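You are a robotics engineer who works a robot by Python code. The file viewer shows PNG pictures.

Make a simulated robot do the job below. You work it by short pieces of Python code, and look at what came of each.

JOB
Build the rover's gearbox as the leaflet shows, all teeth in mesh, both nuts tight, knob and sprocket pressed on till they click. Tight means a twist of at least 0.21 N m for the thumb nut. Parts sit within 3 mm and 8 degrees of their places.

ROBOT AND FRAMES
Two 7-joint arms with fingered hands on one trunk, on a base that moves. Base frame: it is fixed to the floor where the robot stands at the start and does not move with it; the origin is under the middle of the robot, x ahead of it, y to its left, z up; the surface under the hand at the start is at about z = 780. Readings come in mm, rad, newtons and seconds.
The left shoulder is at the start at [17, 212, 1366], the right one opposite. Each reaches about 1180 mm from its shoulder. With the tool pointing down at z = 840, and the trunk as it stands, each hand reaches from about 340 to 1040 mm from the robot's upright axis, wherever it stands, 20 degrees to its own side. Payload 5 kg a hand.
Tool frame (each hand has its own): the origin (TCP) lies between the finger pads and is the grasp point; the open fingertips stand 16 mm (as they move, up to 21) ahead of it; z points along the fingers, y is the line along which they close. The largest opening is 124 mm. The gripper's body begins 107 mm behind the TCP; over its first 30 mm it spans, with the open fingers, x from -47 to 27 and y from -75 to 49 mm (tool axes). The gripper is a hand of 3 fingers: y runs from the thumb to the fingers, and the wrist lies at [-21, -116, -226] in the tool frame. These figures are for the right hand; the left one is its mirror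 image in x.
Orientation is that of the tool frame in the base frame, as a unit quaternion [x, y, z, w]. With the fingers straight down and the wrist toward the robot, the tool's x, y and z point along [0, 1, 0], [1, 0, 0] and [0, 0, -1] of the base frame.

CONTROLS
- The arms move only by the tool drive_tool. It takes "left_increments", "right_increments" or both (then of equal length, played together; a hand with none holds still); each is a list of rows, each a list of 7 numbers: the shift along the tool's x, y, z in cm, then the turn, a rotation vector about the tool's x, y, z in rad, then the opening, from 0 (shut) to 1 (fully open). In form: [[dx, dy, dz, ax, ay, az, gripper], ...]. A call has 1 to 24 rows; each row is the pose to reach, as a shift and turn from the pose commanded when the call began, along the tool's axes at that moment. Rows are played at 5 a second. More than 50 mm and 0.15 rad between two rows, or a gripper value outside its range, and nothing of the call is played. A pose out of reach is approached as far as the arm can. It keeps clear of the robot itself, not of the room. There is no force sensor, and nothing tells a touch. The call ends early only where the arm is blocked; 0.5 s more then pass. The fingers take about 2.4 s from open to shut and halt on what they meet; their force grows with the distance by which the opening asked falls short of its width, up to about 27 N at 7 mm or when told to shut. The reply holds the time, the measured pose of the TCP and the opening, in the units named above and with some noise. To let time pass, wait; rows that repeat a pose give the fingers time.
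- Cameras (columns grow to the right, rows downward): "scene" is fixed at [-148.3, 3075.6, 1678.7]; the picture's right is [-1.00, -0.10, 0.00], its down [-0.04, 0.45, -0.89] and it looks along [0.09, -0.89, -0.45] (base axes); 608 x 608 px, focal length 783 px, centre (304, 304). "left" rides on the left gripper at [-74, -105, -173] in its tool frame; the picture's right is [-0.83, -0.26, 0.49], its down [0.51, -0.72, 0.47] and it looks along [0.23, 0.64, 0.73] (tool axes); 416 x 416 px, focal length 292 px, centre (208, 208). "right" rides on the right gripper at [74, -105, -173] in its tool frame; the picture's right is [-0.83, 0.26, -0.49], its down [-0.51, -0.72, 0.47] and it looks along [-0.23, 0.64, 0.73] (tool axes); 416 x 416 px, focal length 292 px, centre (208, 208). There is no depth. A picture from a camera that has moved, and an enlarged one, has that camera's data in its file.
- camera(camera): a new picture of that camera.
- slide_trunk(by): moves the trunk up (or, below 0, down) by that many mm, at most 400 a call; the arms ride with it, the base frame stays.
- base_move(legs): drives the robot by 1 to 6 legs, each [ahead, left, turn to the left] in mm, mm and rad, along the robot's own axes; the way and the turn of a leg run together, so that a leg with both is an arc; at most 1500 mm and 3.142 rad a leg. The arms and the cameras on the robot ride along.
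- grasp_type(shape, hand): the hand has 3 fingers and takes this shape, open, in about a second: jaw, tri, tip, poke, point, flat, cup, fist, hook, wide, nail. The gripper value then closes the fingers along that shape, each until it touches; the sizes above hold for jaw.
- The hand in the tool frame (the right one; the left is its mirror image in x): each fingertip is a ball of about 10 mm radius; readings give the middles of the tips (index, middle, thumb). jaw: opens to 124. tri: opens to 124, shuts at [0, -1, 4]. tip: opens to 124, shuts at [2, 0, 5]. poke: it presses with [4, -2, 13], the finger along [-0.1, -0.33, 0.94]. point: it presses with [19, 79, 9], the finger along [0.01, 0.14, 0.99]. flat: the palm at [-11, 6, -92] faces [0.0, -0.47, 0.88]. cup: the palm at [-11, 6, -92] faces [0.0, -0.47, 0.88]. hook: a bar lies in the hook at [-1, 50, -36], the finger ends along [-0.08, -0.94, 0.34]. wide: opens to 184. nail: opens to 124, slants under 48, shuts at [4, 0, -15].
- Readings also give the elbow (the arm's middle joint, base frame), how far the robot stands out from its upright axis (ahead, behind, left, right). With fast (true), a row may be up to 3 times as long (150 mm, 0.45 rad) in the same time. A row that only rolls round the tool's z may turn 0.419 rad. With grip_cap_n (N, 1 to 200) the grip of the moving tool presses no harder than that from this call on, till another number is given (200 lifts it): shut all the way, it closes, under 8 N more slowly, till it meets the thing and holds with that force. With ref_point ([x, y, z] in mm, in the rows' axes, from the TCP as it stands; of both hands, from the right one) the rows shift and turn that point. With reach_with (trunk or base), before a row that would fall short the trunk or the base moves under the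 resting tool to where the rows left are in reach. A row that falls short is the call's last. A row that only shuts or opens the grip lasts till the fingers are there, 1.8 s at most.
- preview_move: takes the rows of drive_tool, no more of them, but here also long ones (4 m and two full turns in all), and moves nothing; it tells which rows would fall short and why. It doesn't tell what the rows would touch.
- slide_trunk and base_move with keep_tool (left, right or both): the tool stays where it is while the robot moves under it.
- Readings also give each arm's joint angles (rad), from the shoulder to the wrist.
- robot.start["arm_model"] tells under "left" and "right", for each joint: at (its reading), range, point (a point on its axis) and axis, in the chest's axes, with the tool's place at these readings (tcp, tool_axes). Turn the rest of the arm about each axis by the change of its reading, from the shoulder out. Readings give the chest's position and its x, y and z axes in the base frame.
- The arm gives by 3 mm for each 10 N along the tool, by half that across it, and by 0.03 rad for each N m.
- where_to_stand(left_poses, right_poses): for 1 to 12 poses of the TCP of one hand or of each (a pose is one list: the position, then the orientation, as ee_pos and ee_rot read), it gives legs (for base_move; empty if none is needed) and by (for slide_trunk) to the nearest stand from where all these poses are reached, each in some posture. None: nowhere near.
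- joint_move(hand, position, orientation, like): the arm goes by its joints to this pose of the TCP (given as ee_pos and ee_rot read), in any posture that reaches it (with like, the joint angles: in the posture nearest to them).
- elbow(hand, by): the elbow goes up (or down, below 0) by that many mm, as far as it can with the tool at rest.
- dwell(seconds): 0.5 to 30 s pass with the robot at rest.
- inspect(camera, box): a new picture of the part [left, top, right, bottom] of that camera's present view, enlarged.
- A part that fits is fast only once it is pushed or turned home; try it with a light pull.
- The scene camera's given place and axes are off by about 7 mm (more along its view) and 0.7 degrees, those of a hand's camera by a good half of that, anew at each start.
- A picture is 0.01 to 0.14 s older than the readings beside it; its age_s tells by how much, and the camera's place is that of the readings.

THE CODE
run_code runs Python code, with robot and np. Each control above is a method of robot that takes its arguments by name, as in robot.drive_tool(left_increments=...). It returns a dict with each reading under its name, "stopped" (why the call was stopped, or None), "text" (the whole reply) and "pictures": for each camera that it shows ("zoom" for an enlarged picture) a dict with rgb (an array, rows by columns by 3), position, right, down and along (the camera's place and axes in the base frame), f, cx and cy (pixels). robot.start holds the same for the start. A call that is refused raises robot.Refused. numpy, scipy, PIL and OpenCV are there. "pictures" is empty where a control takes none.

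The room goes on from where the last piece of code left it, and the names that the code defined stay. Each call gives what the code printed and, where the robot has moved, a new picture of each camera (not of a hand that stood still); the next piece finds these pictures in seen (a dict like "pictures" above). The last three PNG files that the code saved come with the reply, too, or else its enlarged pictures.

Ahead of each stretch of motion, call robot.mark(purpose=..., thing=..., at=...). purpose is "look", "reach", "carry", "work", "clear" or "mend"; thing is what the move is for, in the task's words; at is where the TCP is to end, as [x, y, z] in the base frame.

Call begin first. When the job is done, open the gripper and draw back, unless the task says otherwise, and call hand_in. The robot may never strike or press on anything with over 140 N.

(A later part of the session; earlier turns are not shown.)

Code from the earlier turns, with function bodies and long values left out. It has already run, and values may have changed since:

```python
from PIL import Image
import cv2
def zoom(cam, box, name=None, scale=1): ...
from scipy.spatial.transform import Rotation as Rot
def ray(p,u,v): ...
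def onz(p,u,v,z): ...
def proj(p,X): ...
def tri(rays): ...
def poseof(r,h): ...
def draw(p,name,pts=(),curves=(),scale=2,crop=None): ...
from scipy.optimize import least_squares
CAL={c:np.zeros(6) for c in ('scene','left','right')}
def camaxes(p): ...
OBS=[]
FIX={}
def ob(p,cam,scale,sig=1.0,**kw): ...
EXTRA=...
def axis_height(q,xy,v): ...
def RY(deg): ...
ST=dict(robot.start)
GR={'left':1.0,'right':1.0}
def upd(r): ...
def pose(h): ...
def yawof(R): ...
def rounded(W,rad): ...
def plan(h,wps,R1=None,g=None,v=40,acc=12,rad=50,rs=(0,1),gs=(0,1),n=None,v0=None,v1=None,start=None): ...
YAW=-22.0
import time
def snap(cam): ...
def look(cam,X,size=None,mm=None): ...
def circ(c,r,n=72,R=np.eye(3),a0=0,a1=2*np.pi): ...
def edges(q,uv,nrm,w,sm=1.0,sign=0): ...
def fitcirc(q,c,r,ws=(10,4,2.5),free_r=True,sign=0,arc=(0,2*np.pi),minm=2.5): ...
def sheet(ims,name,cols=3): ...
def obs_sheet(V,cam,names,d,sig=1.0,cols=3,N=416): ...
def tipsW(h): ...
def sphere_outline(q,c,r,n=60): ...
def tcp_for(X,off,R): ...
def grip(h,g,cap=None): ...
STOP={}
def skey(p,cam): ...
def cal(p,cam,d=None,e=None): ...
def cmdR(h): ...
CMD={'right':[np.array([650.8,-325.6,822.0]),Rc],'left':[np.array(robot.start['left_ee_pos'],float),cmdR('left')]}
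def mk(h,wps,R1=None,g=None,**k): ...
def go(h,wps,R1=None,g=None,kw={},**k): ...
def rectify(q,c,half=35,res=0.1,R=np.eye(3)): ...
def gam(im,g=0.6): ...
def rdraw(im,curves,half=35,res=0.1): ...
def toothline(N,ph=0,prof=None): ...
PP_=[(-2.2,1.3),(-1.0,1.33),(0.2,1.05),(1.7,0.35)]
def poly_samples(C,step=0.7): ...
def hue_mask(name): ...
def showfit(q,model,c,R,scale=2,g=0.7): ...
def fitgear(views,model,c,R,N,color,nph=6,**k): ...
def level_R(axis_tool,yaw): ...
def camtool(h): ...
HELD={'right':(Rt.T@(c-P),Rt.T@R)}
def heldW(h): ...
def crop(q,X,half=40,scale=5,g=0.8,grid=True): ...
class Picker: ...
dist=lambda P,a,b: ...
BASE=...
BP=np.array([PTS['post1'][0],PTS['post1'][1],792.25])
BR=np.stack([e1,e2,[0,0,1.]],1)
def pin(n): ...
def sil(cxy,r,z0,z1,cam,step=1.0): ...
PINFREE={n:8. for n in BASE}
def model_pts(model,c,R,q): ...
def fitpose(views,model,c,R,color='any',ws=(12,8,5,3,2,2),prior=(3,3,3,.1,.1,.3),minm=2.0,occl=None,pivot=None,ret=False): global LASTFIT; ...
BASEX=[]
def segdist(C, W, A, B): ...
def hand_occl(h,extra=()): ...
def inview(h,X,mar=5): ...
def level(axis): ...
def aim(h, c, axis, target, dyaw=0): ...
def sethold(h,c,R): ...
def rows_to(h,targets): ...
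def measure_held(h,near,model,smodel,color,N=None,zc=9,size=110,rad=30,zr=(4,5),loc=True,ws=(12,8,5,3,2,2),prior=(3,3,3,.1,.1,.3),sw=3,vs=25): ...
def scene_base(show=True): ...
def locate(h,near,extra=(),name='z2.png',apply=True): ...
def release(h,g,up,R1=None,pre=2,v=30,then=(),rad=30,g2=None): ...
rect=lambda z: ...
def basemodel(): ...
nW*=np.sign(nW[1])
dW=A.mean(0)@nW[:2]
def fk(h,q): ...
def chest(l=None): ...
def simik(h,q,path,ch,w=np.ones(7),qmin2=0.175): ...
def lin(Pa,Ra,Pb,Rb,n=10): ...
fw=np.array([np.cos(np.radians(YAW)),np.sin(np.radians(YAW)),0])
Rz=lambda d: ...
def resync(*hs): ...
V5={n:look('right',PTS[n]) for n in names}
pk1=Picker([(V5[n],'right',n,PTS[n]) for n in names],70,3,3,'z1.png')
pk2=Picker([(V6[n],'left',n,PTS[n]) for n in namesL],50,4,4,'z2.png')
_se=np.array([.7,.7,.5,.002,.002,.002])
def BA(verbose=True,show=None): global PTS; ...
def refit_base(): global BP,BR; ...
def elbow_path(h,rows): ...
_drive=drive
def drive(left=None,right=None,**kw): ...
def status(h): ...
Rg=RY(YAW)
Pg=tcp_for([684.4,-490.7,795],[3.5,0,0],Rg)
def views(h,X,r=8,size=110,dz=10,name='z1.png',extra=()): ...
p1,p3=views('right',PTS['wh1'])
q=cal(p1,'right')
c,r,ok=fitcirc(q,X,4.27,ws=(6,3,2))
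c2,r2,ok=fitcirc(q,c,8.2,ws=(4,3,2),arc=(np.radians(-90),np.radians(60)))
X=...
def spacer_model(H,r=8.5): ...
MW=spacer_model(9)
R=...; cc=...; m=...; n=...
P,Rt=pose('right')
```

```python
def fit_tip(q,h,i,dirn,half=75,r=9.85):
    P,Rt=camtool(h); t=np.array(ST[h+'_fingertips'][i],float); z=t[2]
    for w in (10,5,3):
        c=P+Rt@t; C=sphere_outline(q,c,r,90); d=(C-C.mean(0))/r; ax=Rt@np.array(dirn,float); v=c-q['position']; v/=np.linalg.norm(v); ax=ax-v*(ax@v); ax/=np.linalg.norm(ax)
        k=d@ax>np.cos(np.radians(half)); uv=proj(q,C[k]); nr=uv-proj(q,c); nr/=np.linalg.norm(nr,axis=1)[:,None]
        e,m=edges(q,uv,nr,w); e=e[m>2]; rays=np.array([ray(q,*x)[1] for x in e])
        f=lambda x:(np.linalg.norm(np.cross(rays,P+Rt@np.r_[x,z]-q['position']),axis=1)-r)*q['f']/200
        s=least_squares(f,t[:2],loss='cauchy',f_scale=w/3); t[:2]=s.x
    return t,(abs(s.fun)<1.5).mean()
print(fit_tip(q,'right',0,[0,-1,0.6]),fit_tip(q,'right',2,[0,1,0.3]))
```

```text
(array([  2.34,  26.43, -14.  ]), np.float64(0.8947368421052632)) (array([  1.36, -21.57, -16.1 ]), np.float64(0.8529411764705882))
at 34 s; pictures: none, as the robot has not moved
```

```python
T=tipsW('right'); P,Rt=pose('right')
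ta=P+Rt@fit_tip(q,'right',0,[0,-1,0.6])[0]; tb=P+Rt@fit_tip(q,'right',2,[0,1,0.3])[0]
im=gam(draw(q,None,curves=[sphere_outline(q,t,10) for t in (T[0],T[2])],scale=2),.7)
im2=gam(draw(q,None,curves=[sphere_outline(q,t,9.85) for t in (ta,tb)],scale=2),.7)
qs=cal(p3,'scene'); u,v=(proj(qs,P+[0,0,15])*10).astype(int)
im3=gam(draw(qs,None,curves=[sphere_outline(qs,t,10) for t in (ta,tb)],scale=10)[v-300:v+300,u-500:u+500])
sheet([im,im2],'z1.png',2); Image.fromarray(im3).save('z2.png')
```

```text
at 34 s; pictures: z1.png, z2.png
```

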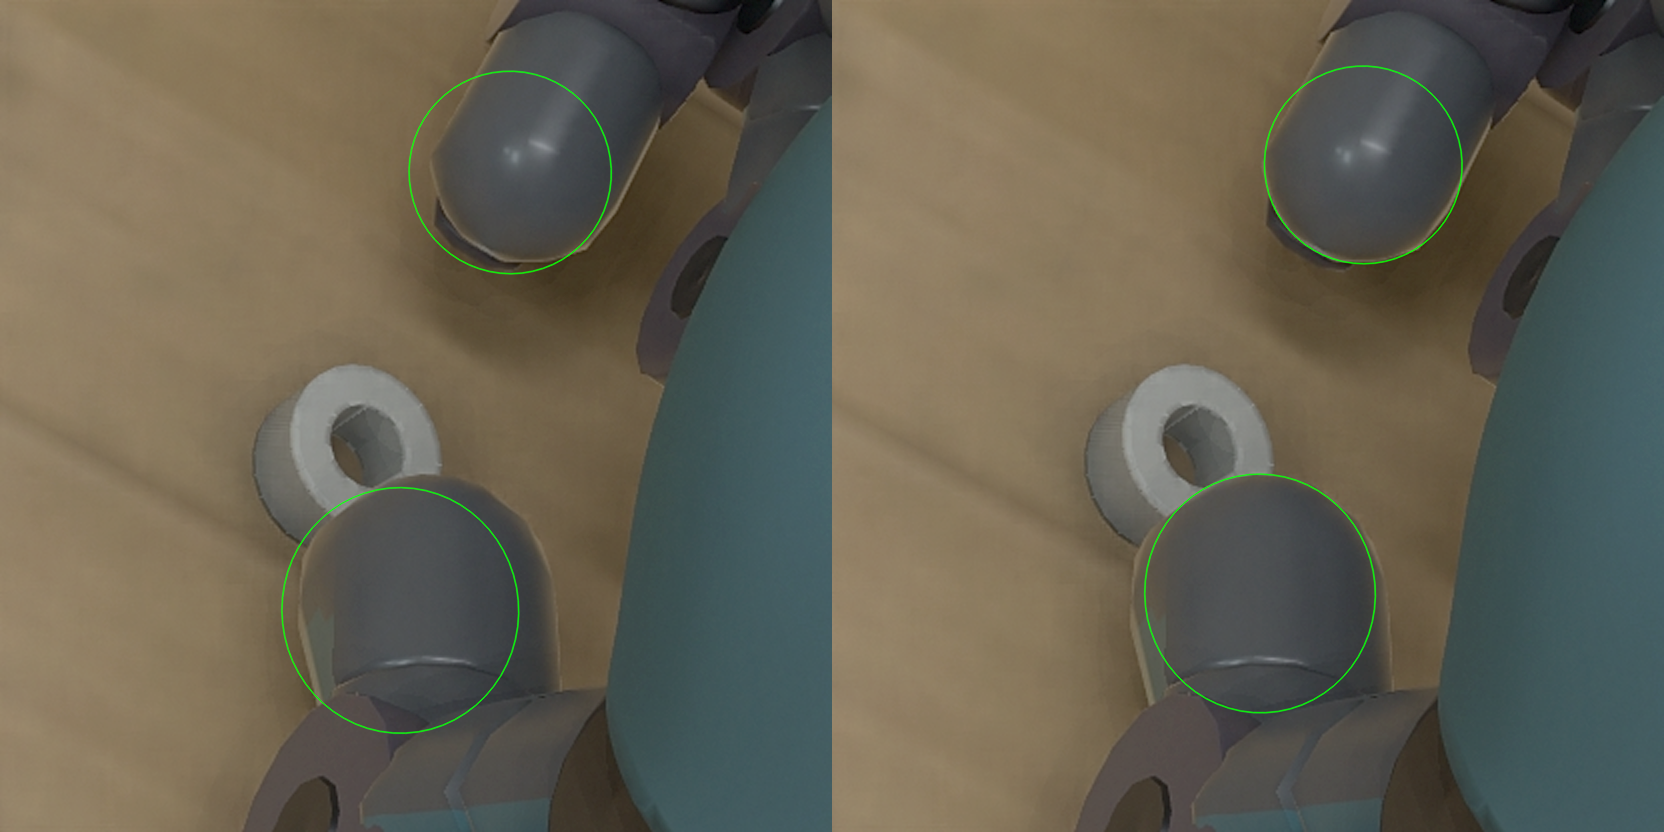

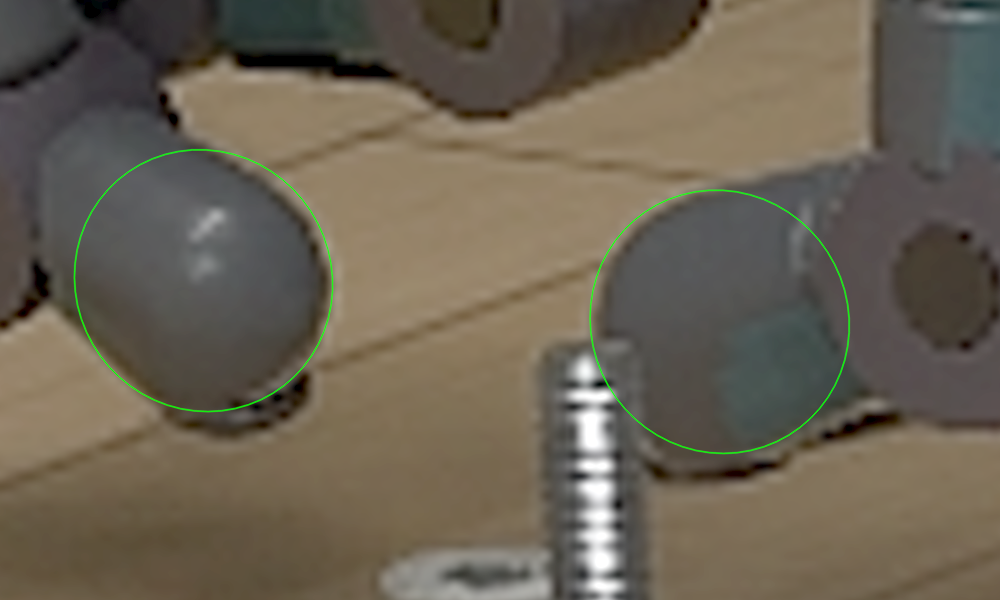

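```python
drive(right=[[0,-0.03,0.6,0,0,0,0.22],[0,-0.06,1.3,0,0,0,0.22],[0,-0.08,1.75,0,0,0,0.22],[0,-0.08,1.9,0,0,0,0.22],[0,-0.08,1.9,0,0,0,0.0]],grip_cap_n=5); status('right')
p1,p3=views('right',PTS['wh1'],r=8.5,size=90,dz=5)
```

```text
right t 36.3 P [ 682.9 -493.4  774.9] err [ 0.55  0.25 -1.1 ] yaw -22.18 z-axis [-2.8  0.5] open 10.7 tips [[5.8, 12.4, -15.1], [-13.3, -5.4, -58.6], [3.5, -18.4, -16.5]] elbow-wall 294
at 36 s; pictures: scene, right, z1.png
```

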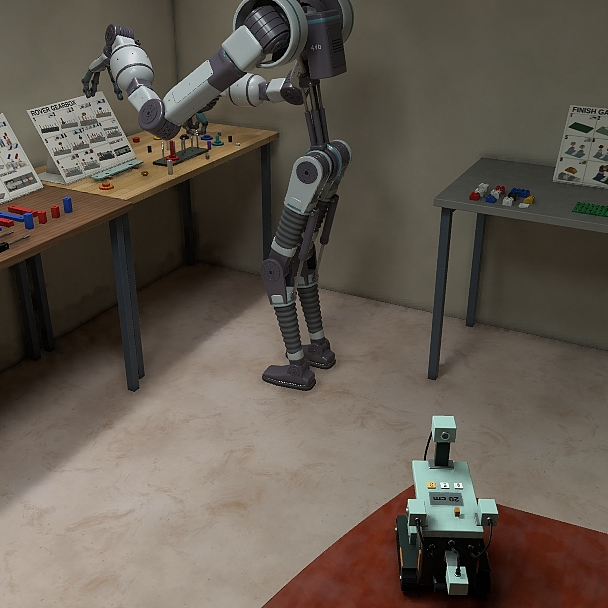

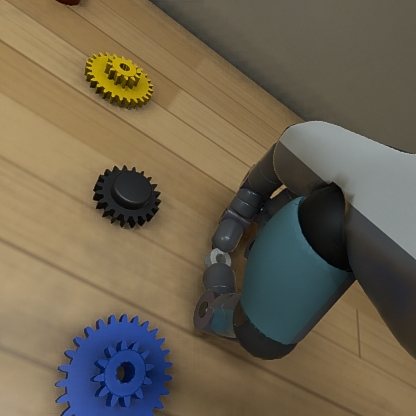

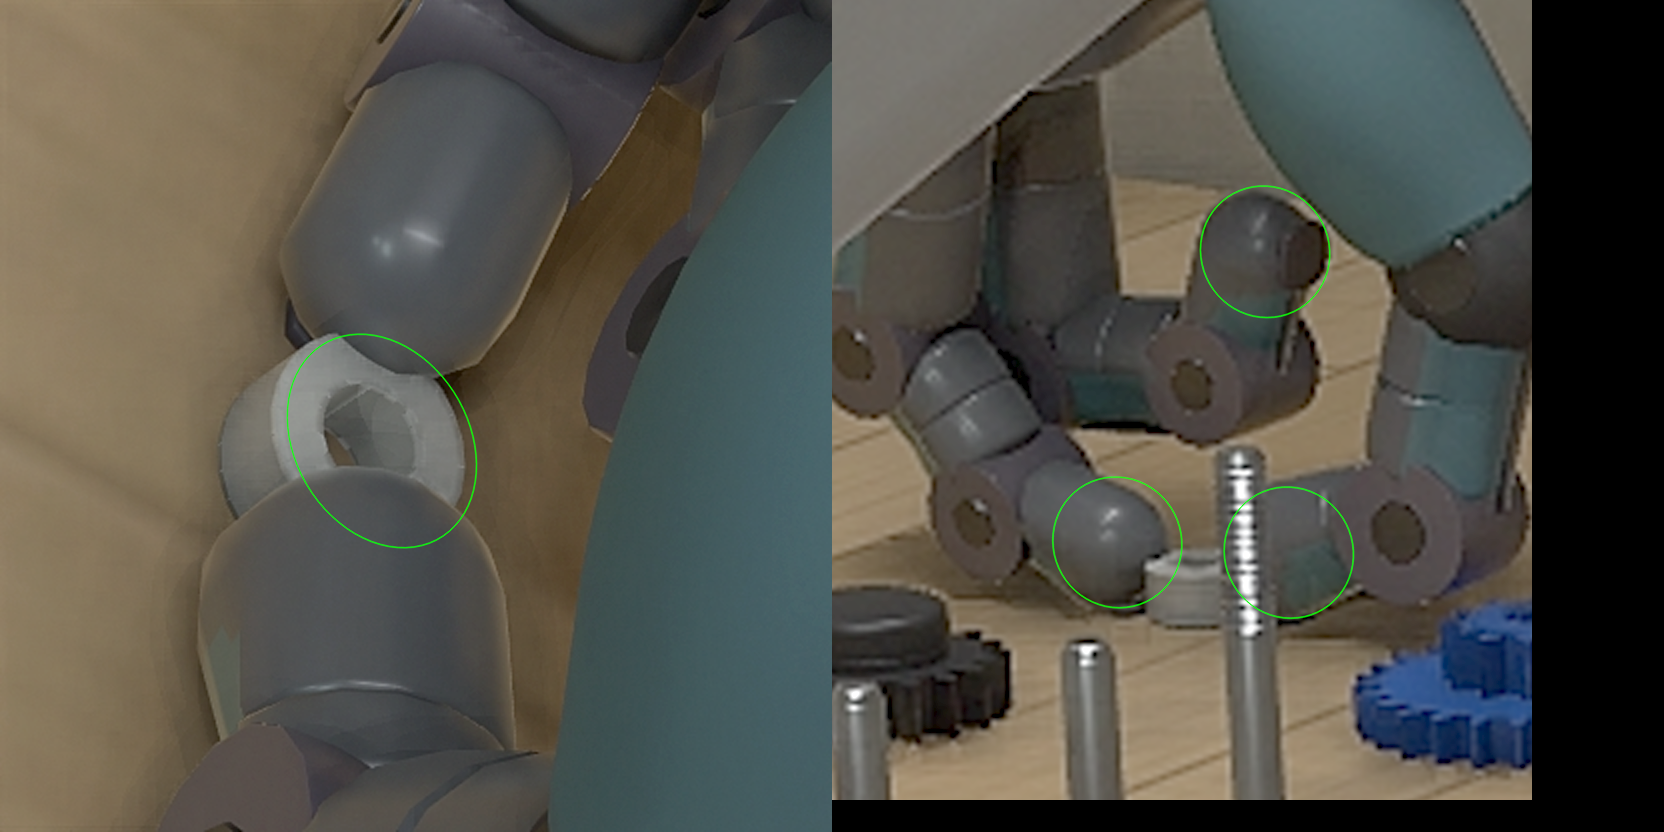

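```python
def tip_occl(h,r=10.6):
    # the two pinching tips, placed where the camera sees them
    P,Rt=camtool(h); T=np.array(ST[h+'_fingertips'],float)+TOFF[h]
    d={'nail':([0,14,-10],[0,-18,-5])}.get(ST[h+'_shape'],([0,12,-20],[0,-7,-22]))
    caps=[(P+Rt@T[0],P+Rt@(T[0]+d[0]),r),(P+Rt@T[2],P+Rt@(T[2]+d[1]),r+1)]
    def f(q,W):
        o=np.zeros(len(W),bool)
        for A,B,rr in caps: o|=segdist(q['position'],W,A,B)<rr
        return o
    return f
TOFF={'right':np.array([-1.8,2.2,0]),'left':np.zeros(3)}
q=cal(p1,'right')
c,R,n,m=fitpose([q],MW,[684,-490,779.1],np.eye(3),ws=(14,8,5,3,2,2),prior=(2,2,.05,.01,.01,.001),occl=tip_occl('right')); print(c,R[:2,2]*1000,n,m); sethold('right',c,R)
im0=showfit(q,MW,c,R,2)
robot.mark(purpose='carry',thing='white spacer',at=(pin('a2')-[0,0,30]).tolist())
drive(right=[[0,0,-0.8*k,0,0,0,0.0] for k in (0.5,1.3,2.3,3)]); status('right')
snap('right'); snap('scene'); c,R=heldW('right'); q=cal(look('right',c+[0,0,12],size=90),'right'); qs=cal(look('scene',c),'scene')
c,R,n,m=fitpose([q],MW,c,R,ws=(14,8,5,3,2,2),prior=(2,2,2,.1,.1,.001),occl=tip_occl('right')); print(c,R[:2,2]*1000,n,m); sethold('right',c,R)
u,v=(proj(qs,c+[0,0,10])*8).astype(int)
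sheet([im0,showfit(q,MW,c,R,2),showfit(qs,MW,c,R,8)[v-300:v+300,u-400:u+400]],'z1.png',2)
```

```text
[ 684.59 -489.79  779.1 ] [0.52 2.97] 54 56
in tool [ 3.98  0.19 -4.2 ] [   2.4    -3.41 -999.99]
right t 37.6 P [ 683.5 -492.6  798.5] err [ 1.15  1.05 -1.5 ] yaw -22.18 z-axis [-2.8  0.5] open 9.3 tips [[5.8, 13.1, -13.7], [-13.2, -4.2, -66.8], [3.5, -18.4, -16.5]] elbow-wall 287
[ 682.52 -488.59  801.47] [-10.86  11.32] 42 46
in tool [ 3.34 -2.43 -2.96] [   5.84  -17.11 -999.84]
at 38 s; pictures: scene, right, z1.png
```

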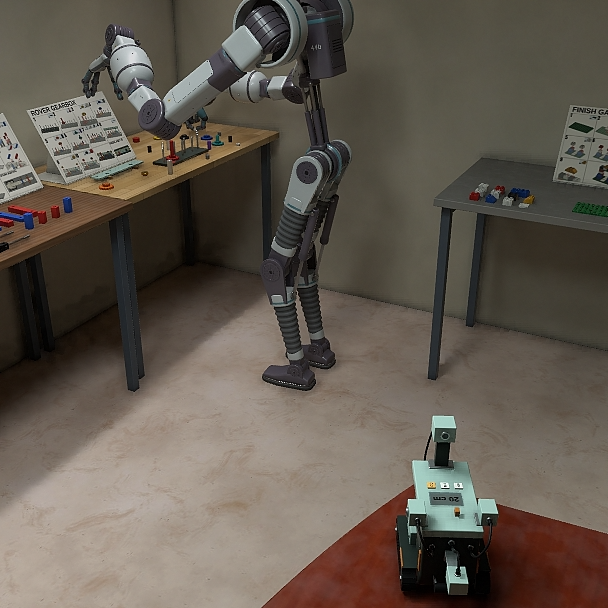

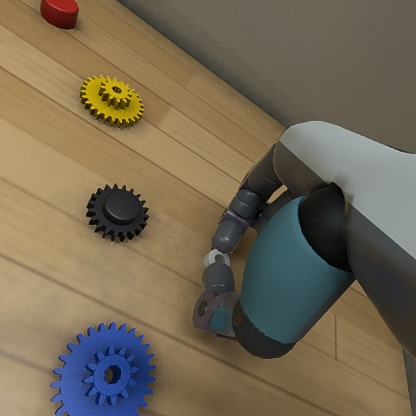

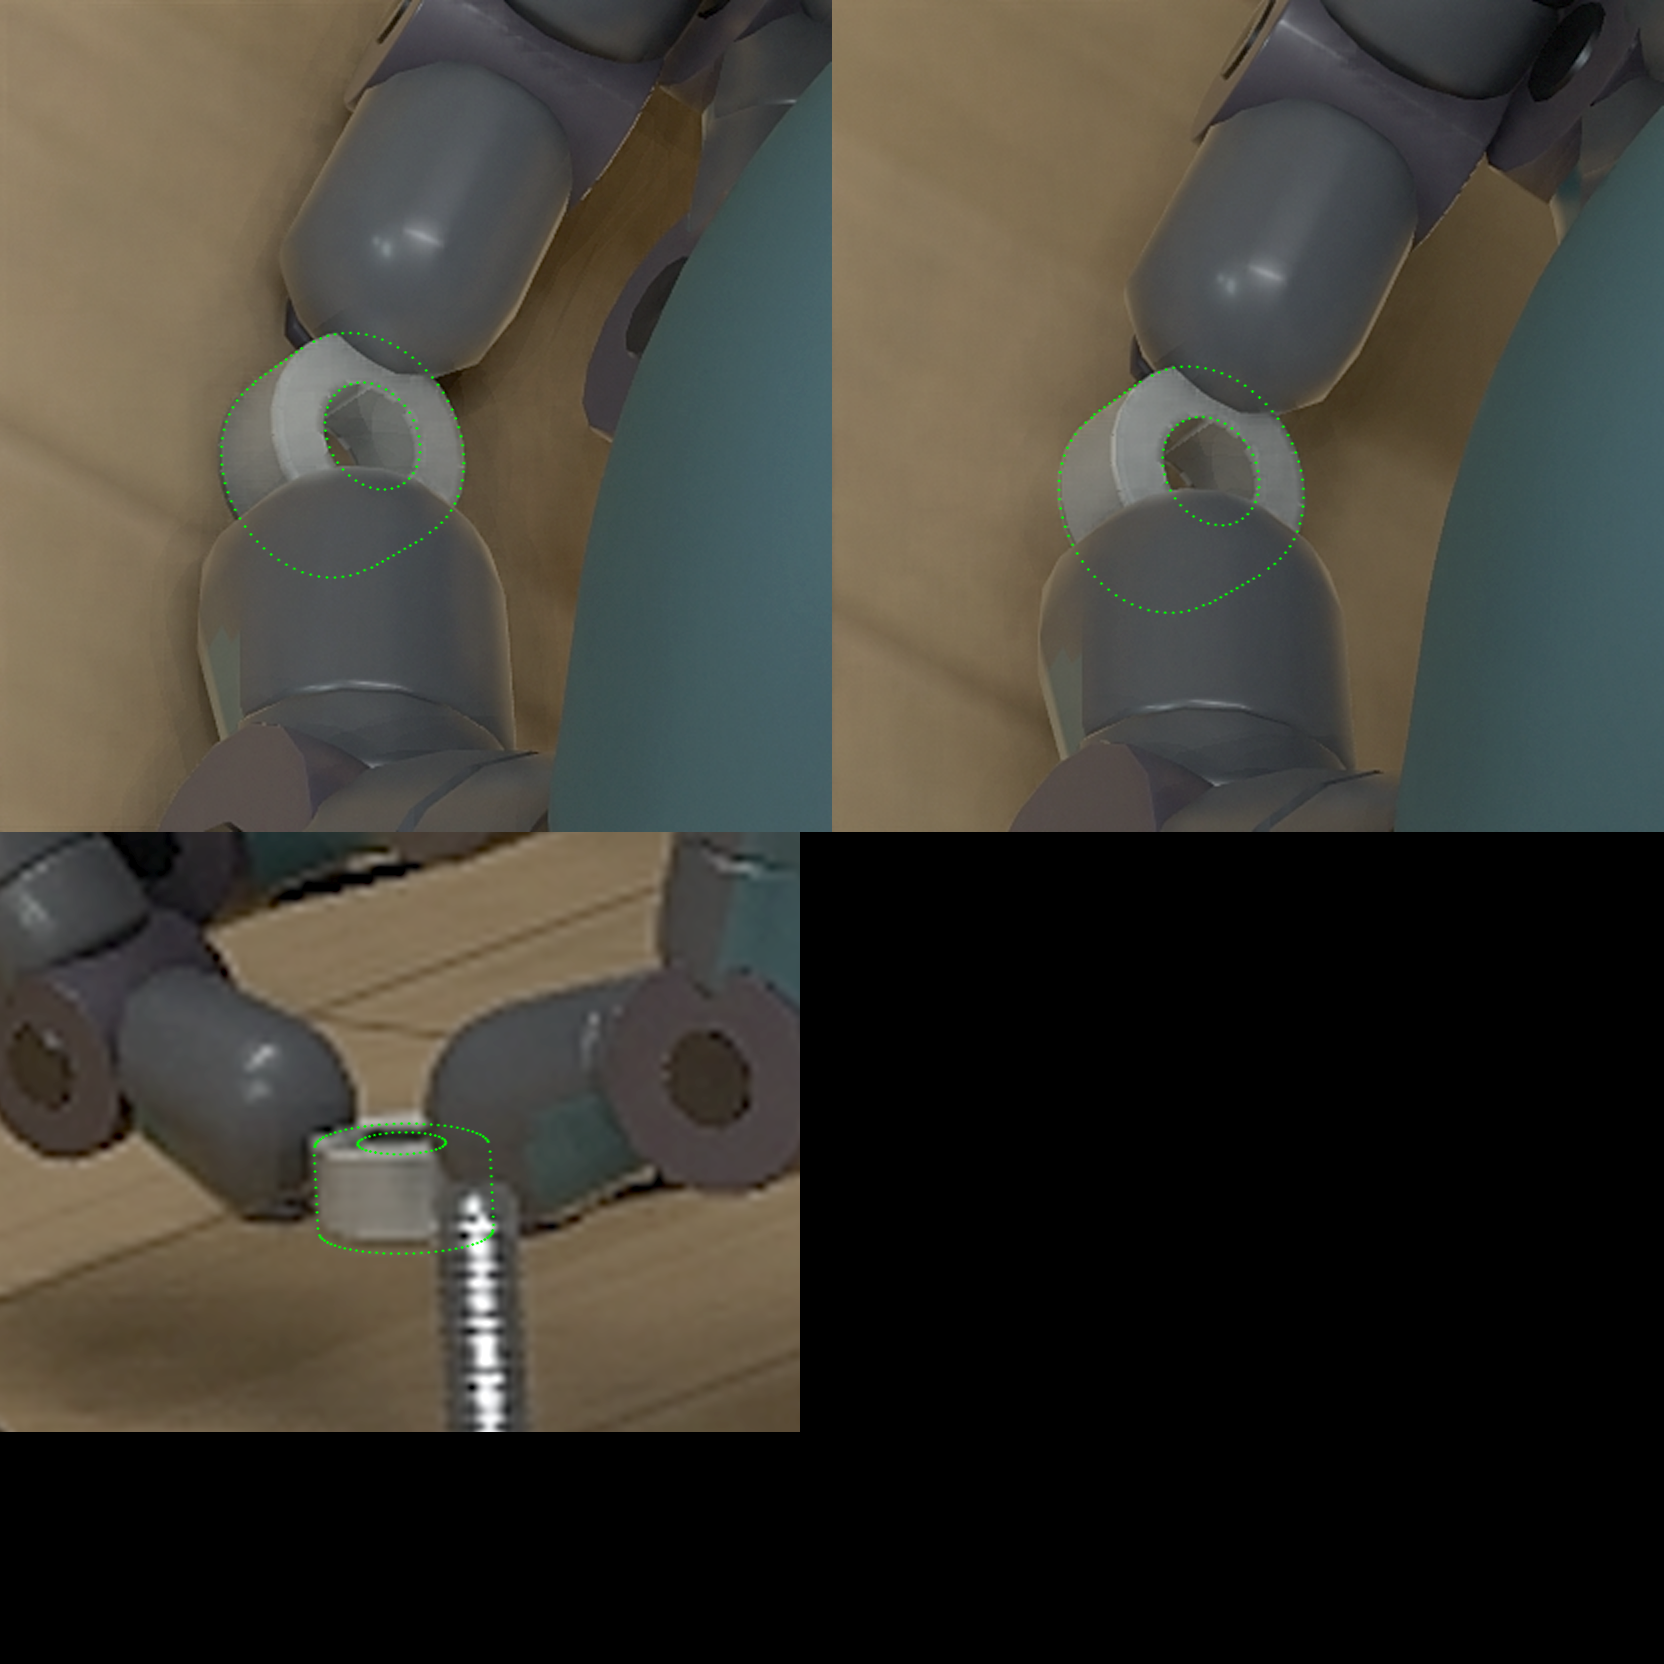

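```python
robot.mark(purpose='look',thing='second axle, hidden by the left elbow',at=pose('left')[0].tolist())
r=upd(robot.elbow(hand='left',by=90)); print(ST['left_elbow']); resync('left')
robot.mark(purpose='carry',thing='white spacer',at=(pin('a2')-[0,0,30]).tolist())
HELD['right']=(np.array([3.5,-2.0,-3.8]),HELD['right'][1])
Rg=RY(YAW); Pg=tcp_for(pin('a2')+[0,0,5],HELD['right'][0],Rg); P=CMD['right'][0]
go('right',[(P[0],P[1],895),(Pg[0],Pg[1],895),Pg],Rg,v=38,acc=8,rad=45)
def measure_sp(h,near,H,r=8.5,loc=True,ws=(14,8,5,3,2,2),prior=(2,2,1,.1,.1,.001),color='any',smodel=None,size=None):
    M=spacer_model(H,r); snap(h); snap('scene'); c,R=heldW(h)
    if loc: locate(h,near,[(c,c+[0,0,H],r+1)]+OCC)
    c,R=heldW(h); ref=pin(near) if near else 0
    q=cal(look(h,c+[0,0,H*0.5],size=size or int(70+H*0.6)),h); qs=cal(look('scene',c),'scene')
    c,R,n,m=fitpose([q],M,c,R,color,ws=ws,prior=prior,occl=tip_occl(h)); print('hand only',c-ref,R[:2,2]*1000,n,m); sethold(h,c,R)
    global LASTV; LASTV=(q,qs,M)
    u,v=(proj(qs,c+[0,0,H/2-3])*8).astype(int); im=showfit(qs,M,c,R,8)
    if near:
        uu,vv=proj(qs,pin(near))*8; cv2.drawMarker(im,(int(uu),int(vv)),(255,0,255),cv2.MARKER_CROSS,20,1)
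    sheet([showfit(q,M,c,R,2),im[v-416:v+416,u-400:u+400]],'z1.png',2)
    return c,R
OCC=[(pin('a1')-[0,0,60],pin('a1')-[0,0,59],29)]
c,R=measure_sp('right','a2',9)
```

```text
[632.3, 523.6, 1150.6]
left t 38.8 P [ 898.3   74.1 1070.3] err [0. 0. 0.] yaw -21.76 z-axis [0.5 2.8] open 123.5 tips [[-9.5, 71.1, 3.6], [16.6, 71.5, 4.9], [-0.4, -72.5, 2.1]] elbow-wall 284
right t 42.7 P [678.7 -70.8 858.5] err [ 1.19  0.59 -0.92] yaw -22.18 z-axis [-2.8  0.5] open 9.3 tips [[5.8, 13.1, -13.7], [-13.2, -4.2, -66.8], [3.5, -18.4, -16.5]] elbow-wall 374
base seen off by [ 0.88 -1.51  1.04] [-1.38  4.86 -2.46] 514 648
tool vs command [ 0.32  2.11 -1.96] [ 1.92 -2.08 -0.6 ]
hand only [-1.06  2.37  2.81] [ 1.33 33.28] 19 25
in tool [ 3.23 -3.38 -3.57] [  33.91  -10.05 -999.37]
at 43 s; pictures: scene, right, z2.png, z1.png
```

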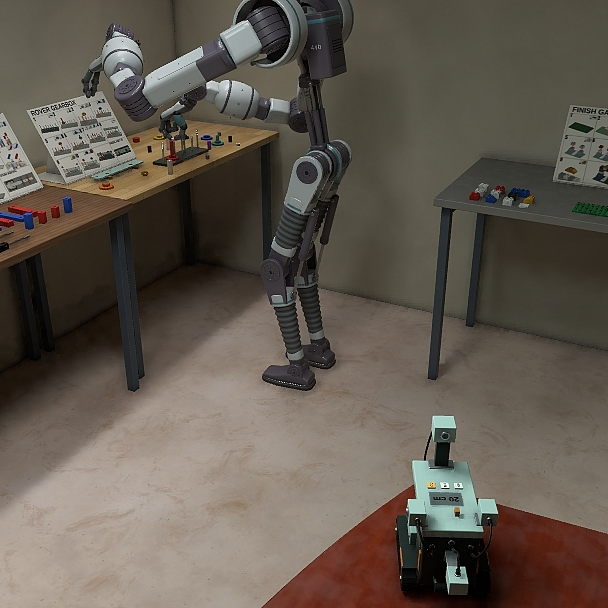

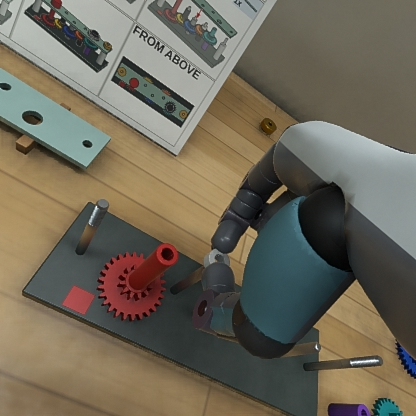

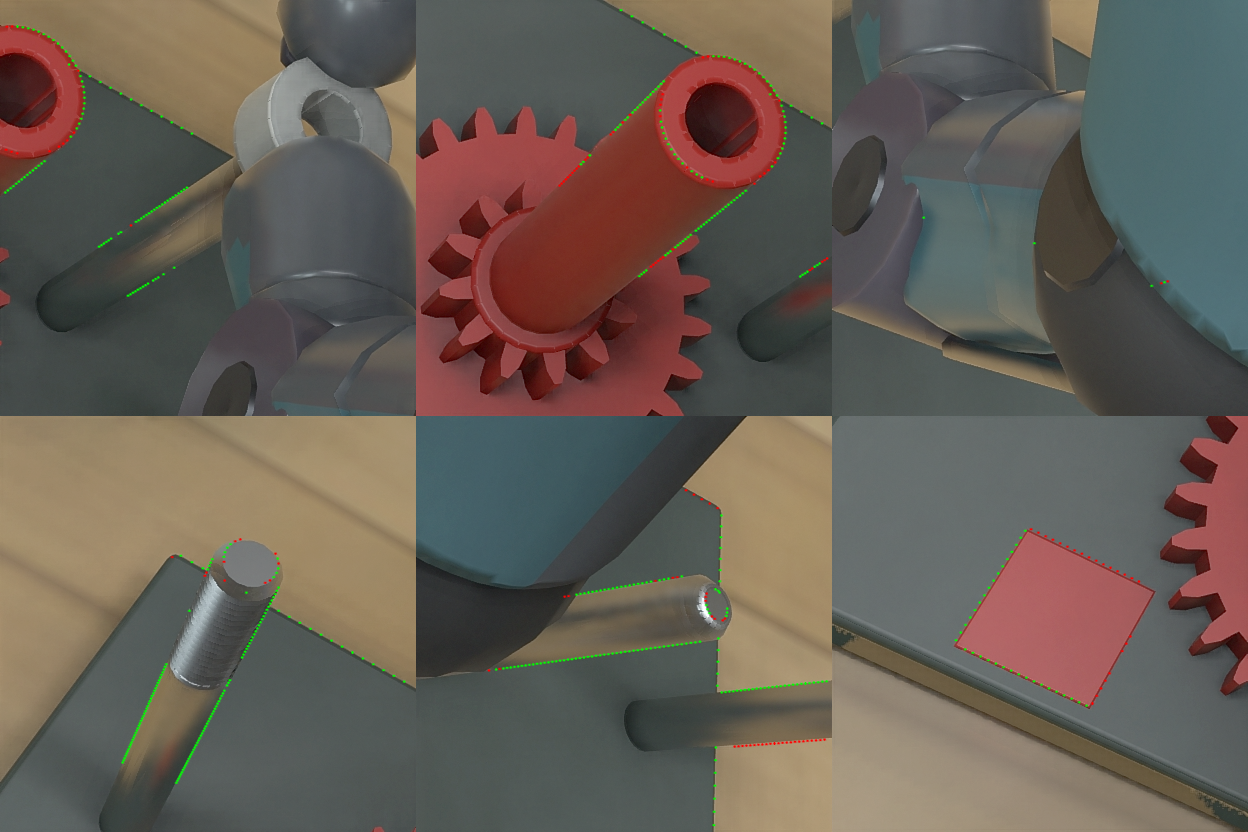

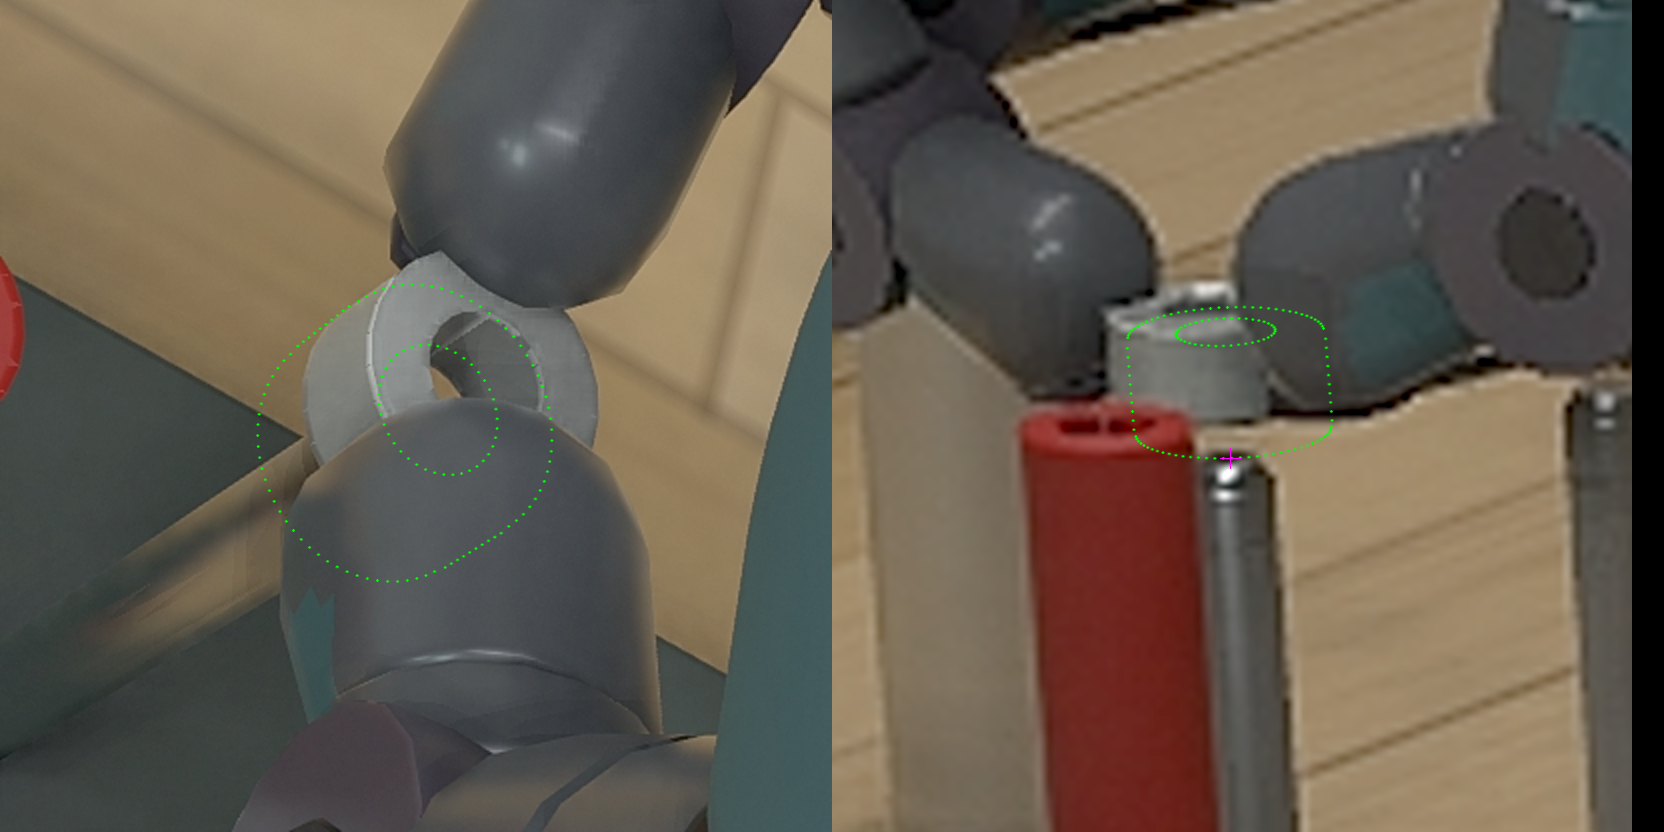

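```python
BASEX[:]=[]
OCC=[(pin('a1')-[0,0,60],pin('a1')-[0,0,59],29),(pin('a1')-[0,0,60],pin('a1')+[0,0,12],9)]
def multistart(views,M,c,R,color,prior,occl,span=4,step=2):
    best=None
    for dx in np.arange(-span,span+.1,step):
        for dy in np.arange(-span,span+.1,step):
            try: r=fitpose(views,M,c+[dx,dy,0],R,color,ws=(10,5,3),prior=prior,occl=occl)
            except Exception as e: continue
            if best is None or r[2]>best[2]: best=r
    return fitpose(views,M,best[0],best[1],color,ws=(3,2,2),prior=prior,occl=occl)
def measure_sp(h,near,H,r=8.5,loc=True,prior=(3,3,.3,.1,.1,.001),color='any',size=None,span=4):
    M=spacer_model(H,r); snap(h); snap('scene'); c,R=heldW(h)
    if loc: locate(h,near,[(c,c+[0,0,H],r+1)]+OCC)
    c,R=heldW(h); ref=pin(near) if near else 0
    q=cal(look(h,c+[0,0,H*0.5],size=size or int(70+H*0.6)),h); qs=cal(look('scene',c),'scene')
    c,R,n,m=multistart([q],M,c,R,color,prior,tip_occl(h,9.5),span); print('hand only',c-ref,R[:2,2]*1000,n,m); sethold(h,c,R)
    global LASTV; LASTV=(q,qs,M,near,H); showsp(c,R)
    return c,R
def showsp(c,R):
    q,qs,M,near,H=LASTV
    u,v=(proj(qs,c+[0,0,H/2-3])*8).astype(int); im=showfit(qs,M,c,R,8)
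    if near:
        uu,vv=proj(qs,pin(near))*8; cv2.drawMarker(im,(int(uu),int(vv)),(255,0,255),cv2.MARKER_CROSS,20,1)
    sheet([showfit(q,M,c,R,2),im[v-416:v+416,u-400:u+400]],'z1.png',2)
HELD['right']=(np.array([3.5,-1.0,-3.8]),np.diag([1,-1,-1.]))
t0=time.time(); c,R=measure_sp('right','a2',9); print(time.time()-t0)
```

```text
base seen off by [ 0.67 -1.48  1.11] [-1.68  2.27 -0.96] 483 536
tool vs command [ 0.52  2.07 -2.03] [ 2.23  0.51 -2.09]
hand only [ 2.09 -1.23  3.04] [-23.65  19.48] 48 57
in tool [ 1.03  0.68 -3.86] [  11.01  -30.55 -999.47]
28.79252004623413
at 43 s; pictures: z1.png
```

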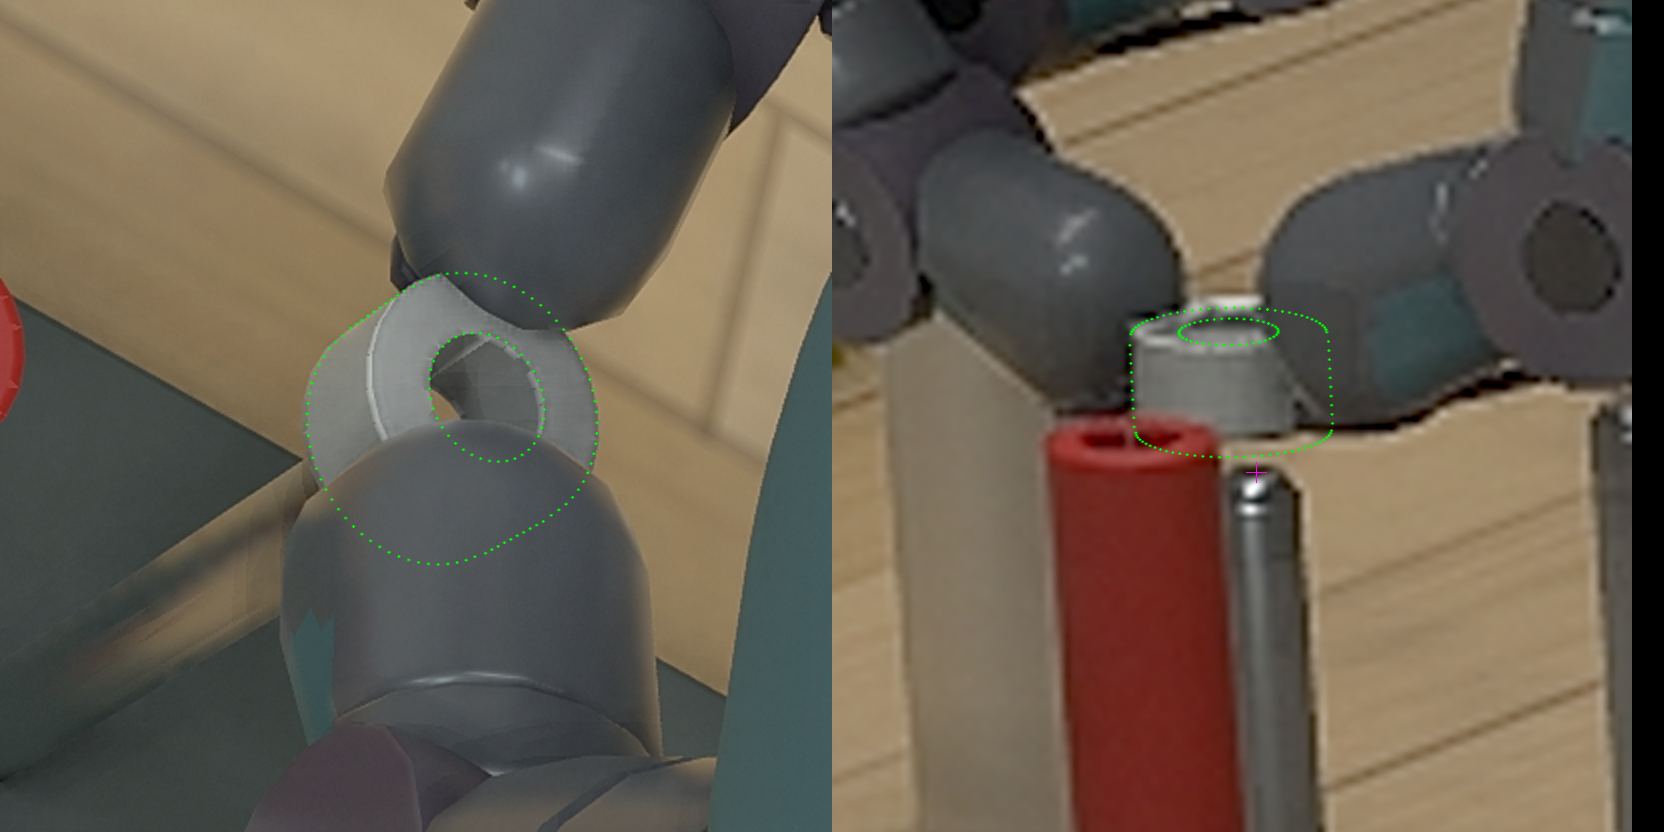

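```python
def shift_rows(h,offs,g=None,dR=None):
    P,R=CMD[h]; return rows_to(h,[(P+np.array(o,float),R if dR is None else dR@R,g) for o in offs])
d=np.array([-1.6,0.4,0])
drive(right=shift_rows('right',[d+[0,0,z] for z in(-2,-4.5,-7,-9.5)])); status('right')
HELD['right']=(HELD['right'][0]+[0.5,-0.7,-1.4],HELD['right'][1])
c,R=measure_sp('right','a2',9,span=2)
```

```text
right t 43.7 P [677.4 -72.2 849.5] err [ 1.49 -1.21 -0.42] yaw -22.18 z-axis [-2.8  0.5] open 9.5 tips [[5.8, 13.1, -13.7], [-13.2, -4.2, -66.8], [3.5, -18.4, -16.5]] elbow-wall 378
base seen off by [ 0.7  -0.36 -0.94] [ 0.64 -0.44  1.36] 485 500
tool vs command [ 0.78 -0.85  0.52] [-0.1   3.22 -4.42]
hand only [ 2.43 -3.06 -2.51] [-32.29 142.32] 27 32
in tool [ 2.3   1.96 -5.28] [ 118.19  -86.69 -989.2 ]
at 44 s; pictures: scene, right, z1.png
```

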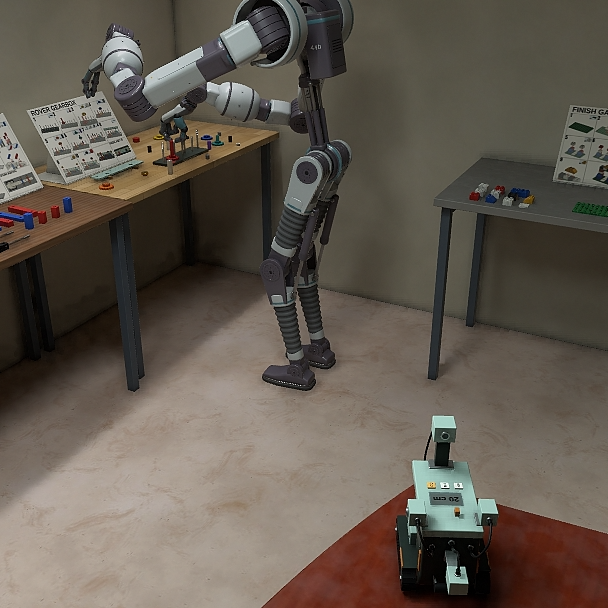

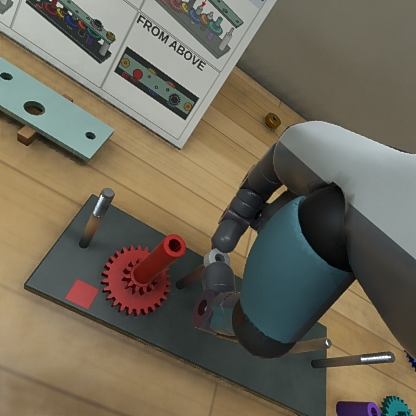

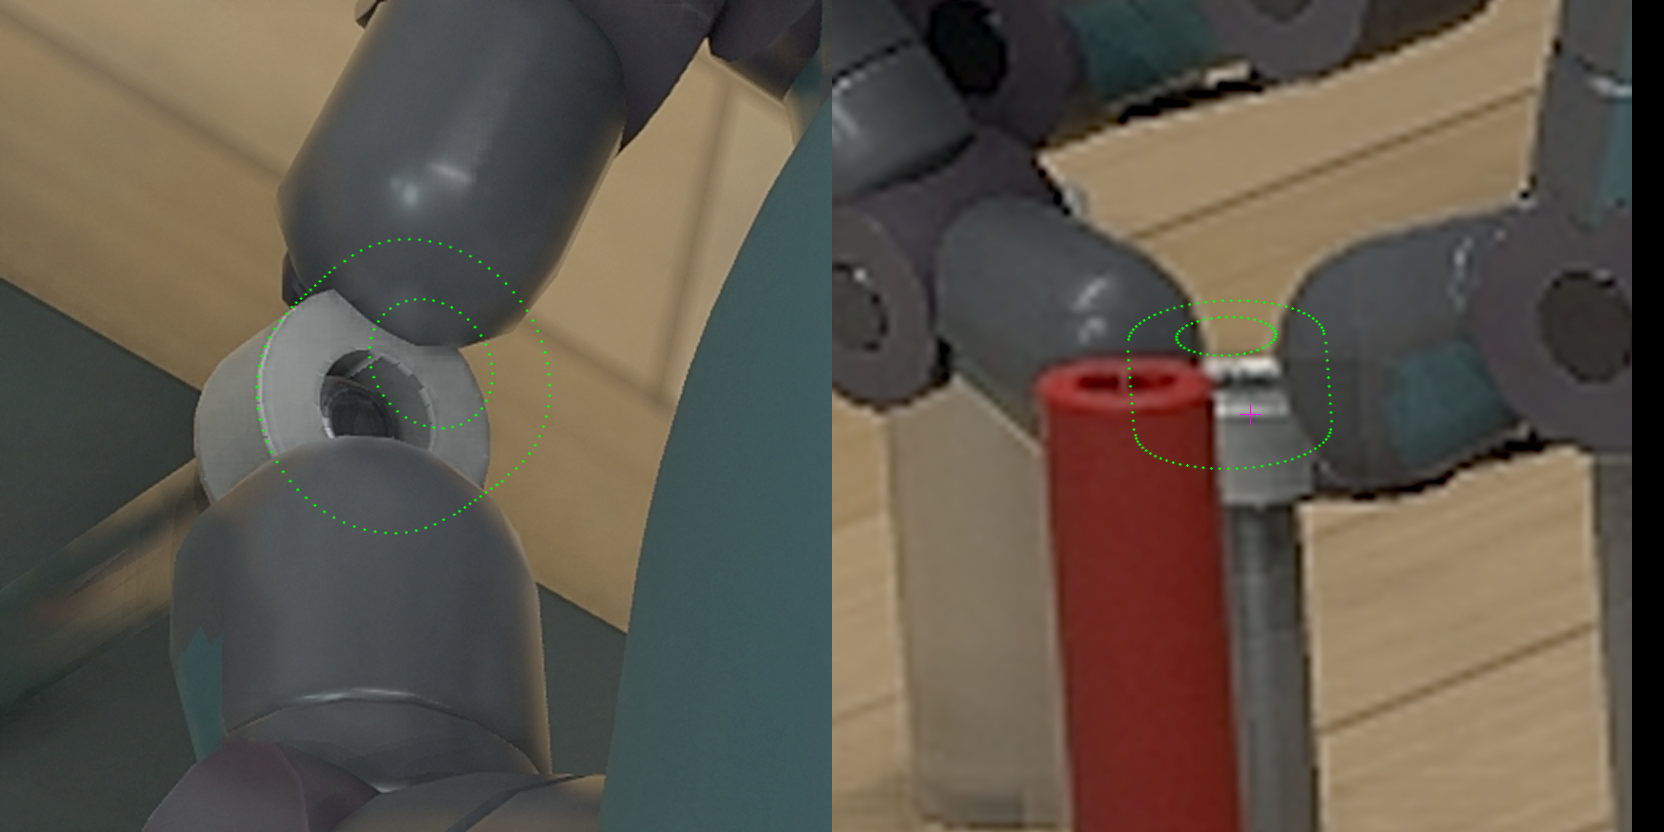

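```python
drive(right=shift_rows('right',[[0,0,z] for z in(-5,-11,-17,-20)])); status('right')
P=CMD['right'][0]
robot.mark(purpose='clear',thing='white spacer',at=[P[0]+10,P[1]-25,905])
release('right',0.22,70,pre=1,then=[(P[0]+12,P[1]-30,910)])
robot.mark(purpose='reach',thing='yellow gear',at=[831,-407,801])
def shape(h,s):
    r=upd(robot.grasp_type(shape=s,hand=h)); GR[h]=1.0; status(h)
shape('right','tri')
snap('right'); snap('scene')
PINFREE['a2']=12
locate('right','a2',OCC)
c=pin('a2')-[0,0,65]; q=cal(look('right',(pin('a1')+pin('a2'))/2-[0,0,50],size=130),'right'); qs=cal(look('scene',c),'scene')
MP=lambda z=0:[('teeth',12,z+16.9,PP_)]
cr,Rr,n,m=fitgear([q],MP(),pin('a1')-[0,0,64.6],np.eye(3),12,'red',ws=(5,3,2,2),prior=(.4,.4,.3,.003,.003,.3)); print(cr-pin('a1'),n,m,np.degrees(np.arctan2(Rr[1,0],Rr[0,0])))
u,v=(proj(qs,c+[0,0,25])*5).astype(int)
sheet([showfit(q,MP(),cr,Rr,2),showfit(qs,MW,c,np.eye(3),5)[v-400:v+400,u-350:u+350]],'z1.png',2)
```

```text
right t 44.9 P [677.5 -70.1 830.2] err [1.59 0.89 0.28] yaw -22.17 z-axis [-1.1  1.7] open 9.5 tips [[5.8, 13.1, -13.7], [-13.2, -4.2, -66.8], [3.5, -18.4, -16.5]] elbow-wall 377
right t 47.8 P [ 688.2 -101.4  908.7] err [ 0.29 -0.41 -1.3 ] yaw -22.17 z-axis [-1.1  1.7] open 27.4 tips [[4.1, 23.6, -14.1], [-13.5, -5.2, -56.9], [1.7, -24.8, -15.8]] elbow-wall 365
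right t 48.7 P [ 688.2 -101.4  908.4] err [ 0.29 -0.41 -1.6 ] yaw -22.17 z-axis [0. 0.] open 112.3 tips [[12.3, 69.3, 5.1], [-12.7, 63.1, 5.0], [1.3, -68.8, 3.7]] elbow-wall 362
base seen off by [-0.52  0.29  0.75] [-1.45  0.41 -0.35] 722 776
tool vs command [ 0.8  -0.76 -2.39] [ 1.45 -0.41 -2.71]
[ -0.51   0.53 -64.66] 120 137 11.782670840000476
at 53 s; pictures: scene, right, z1.png
```

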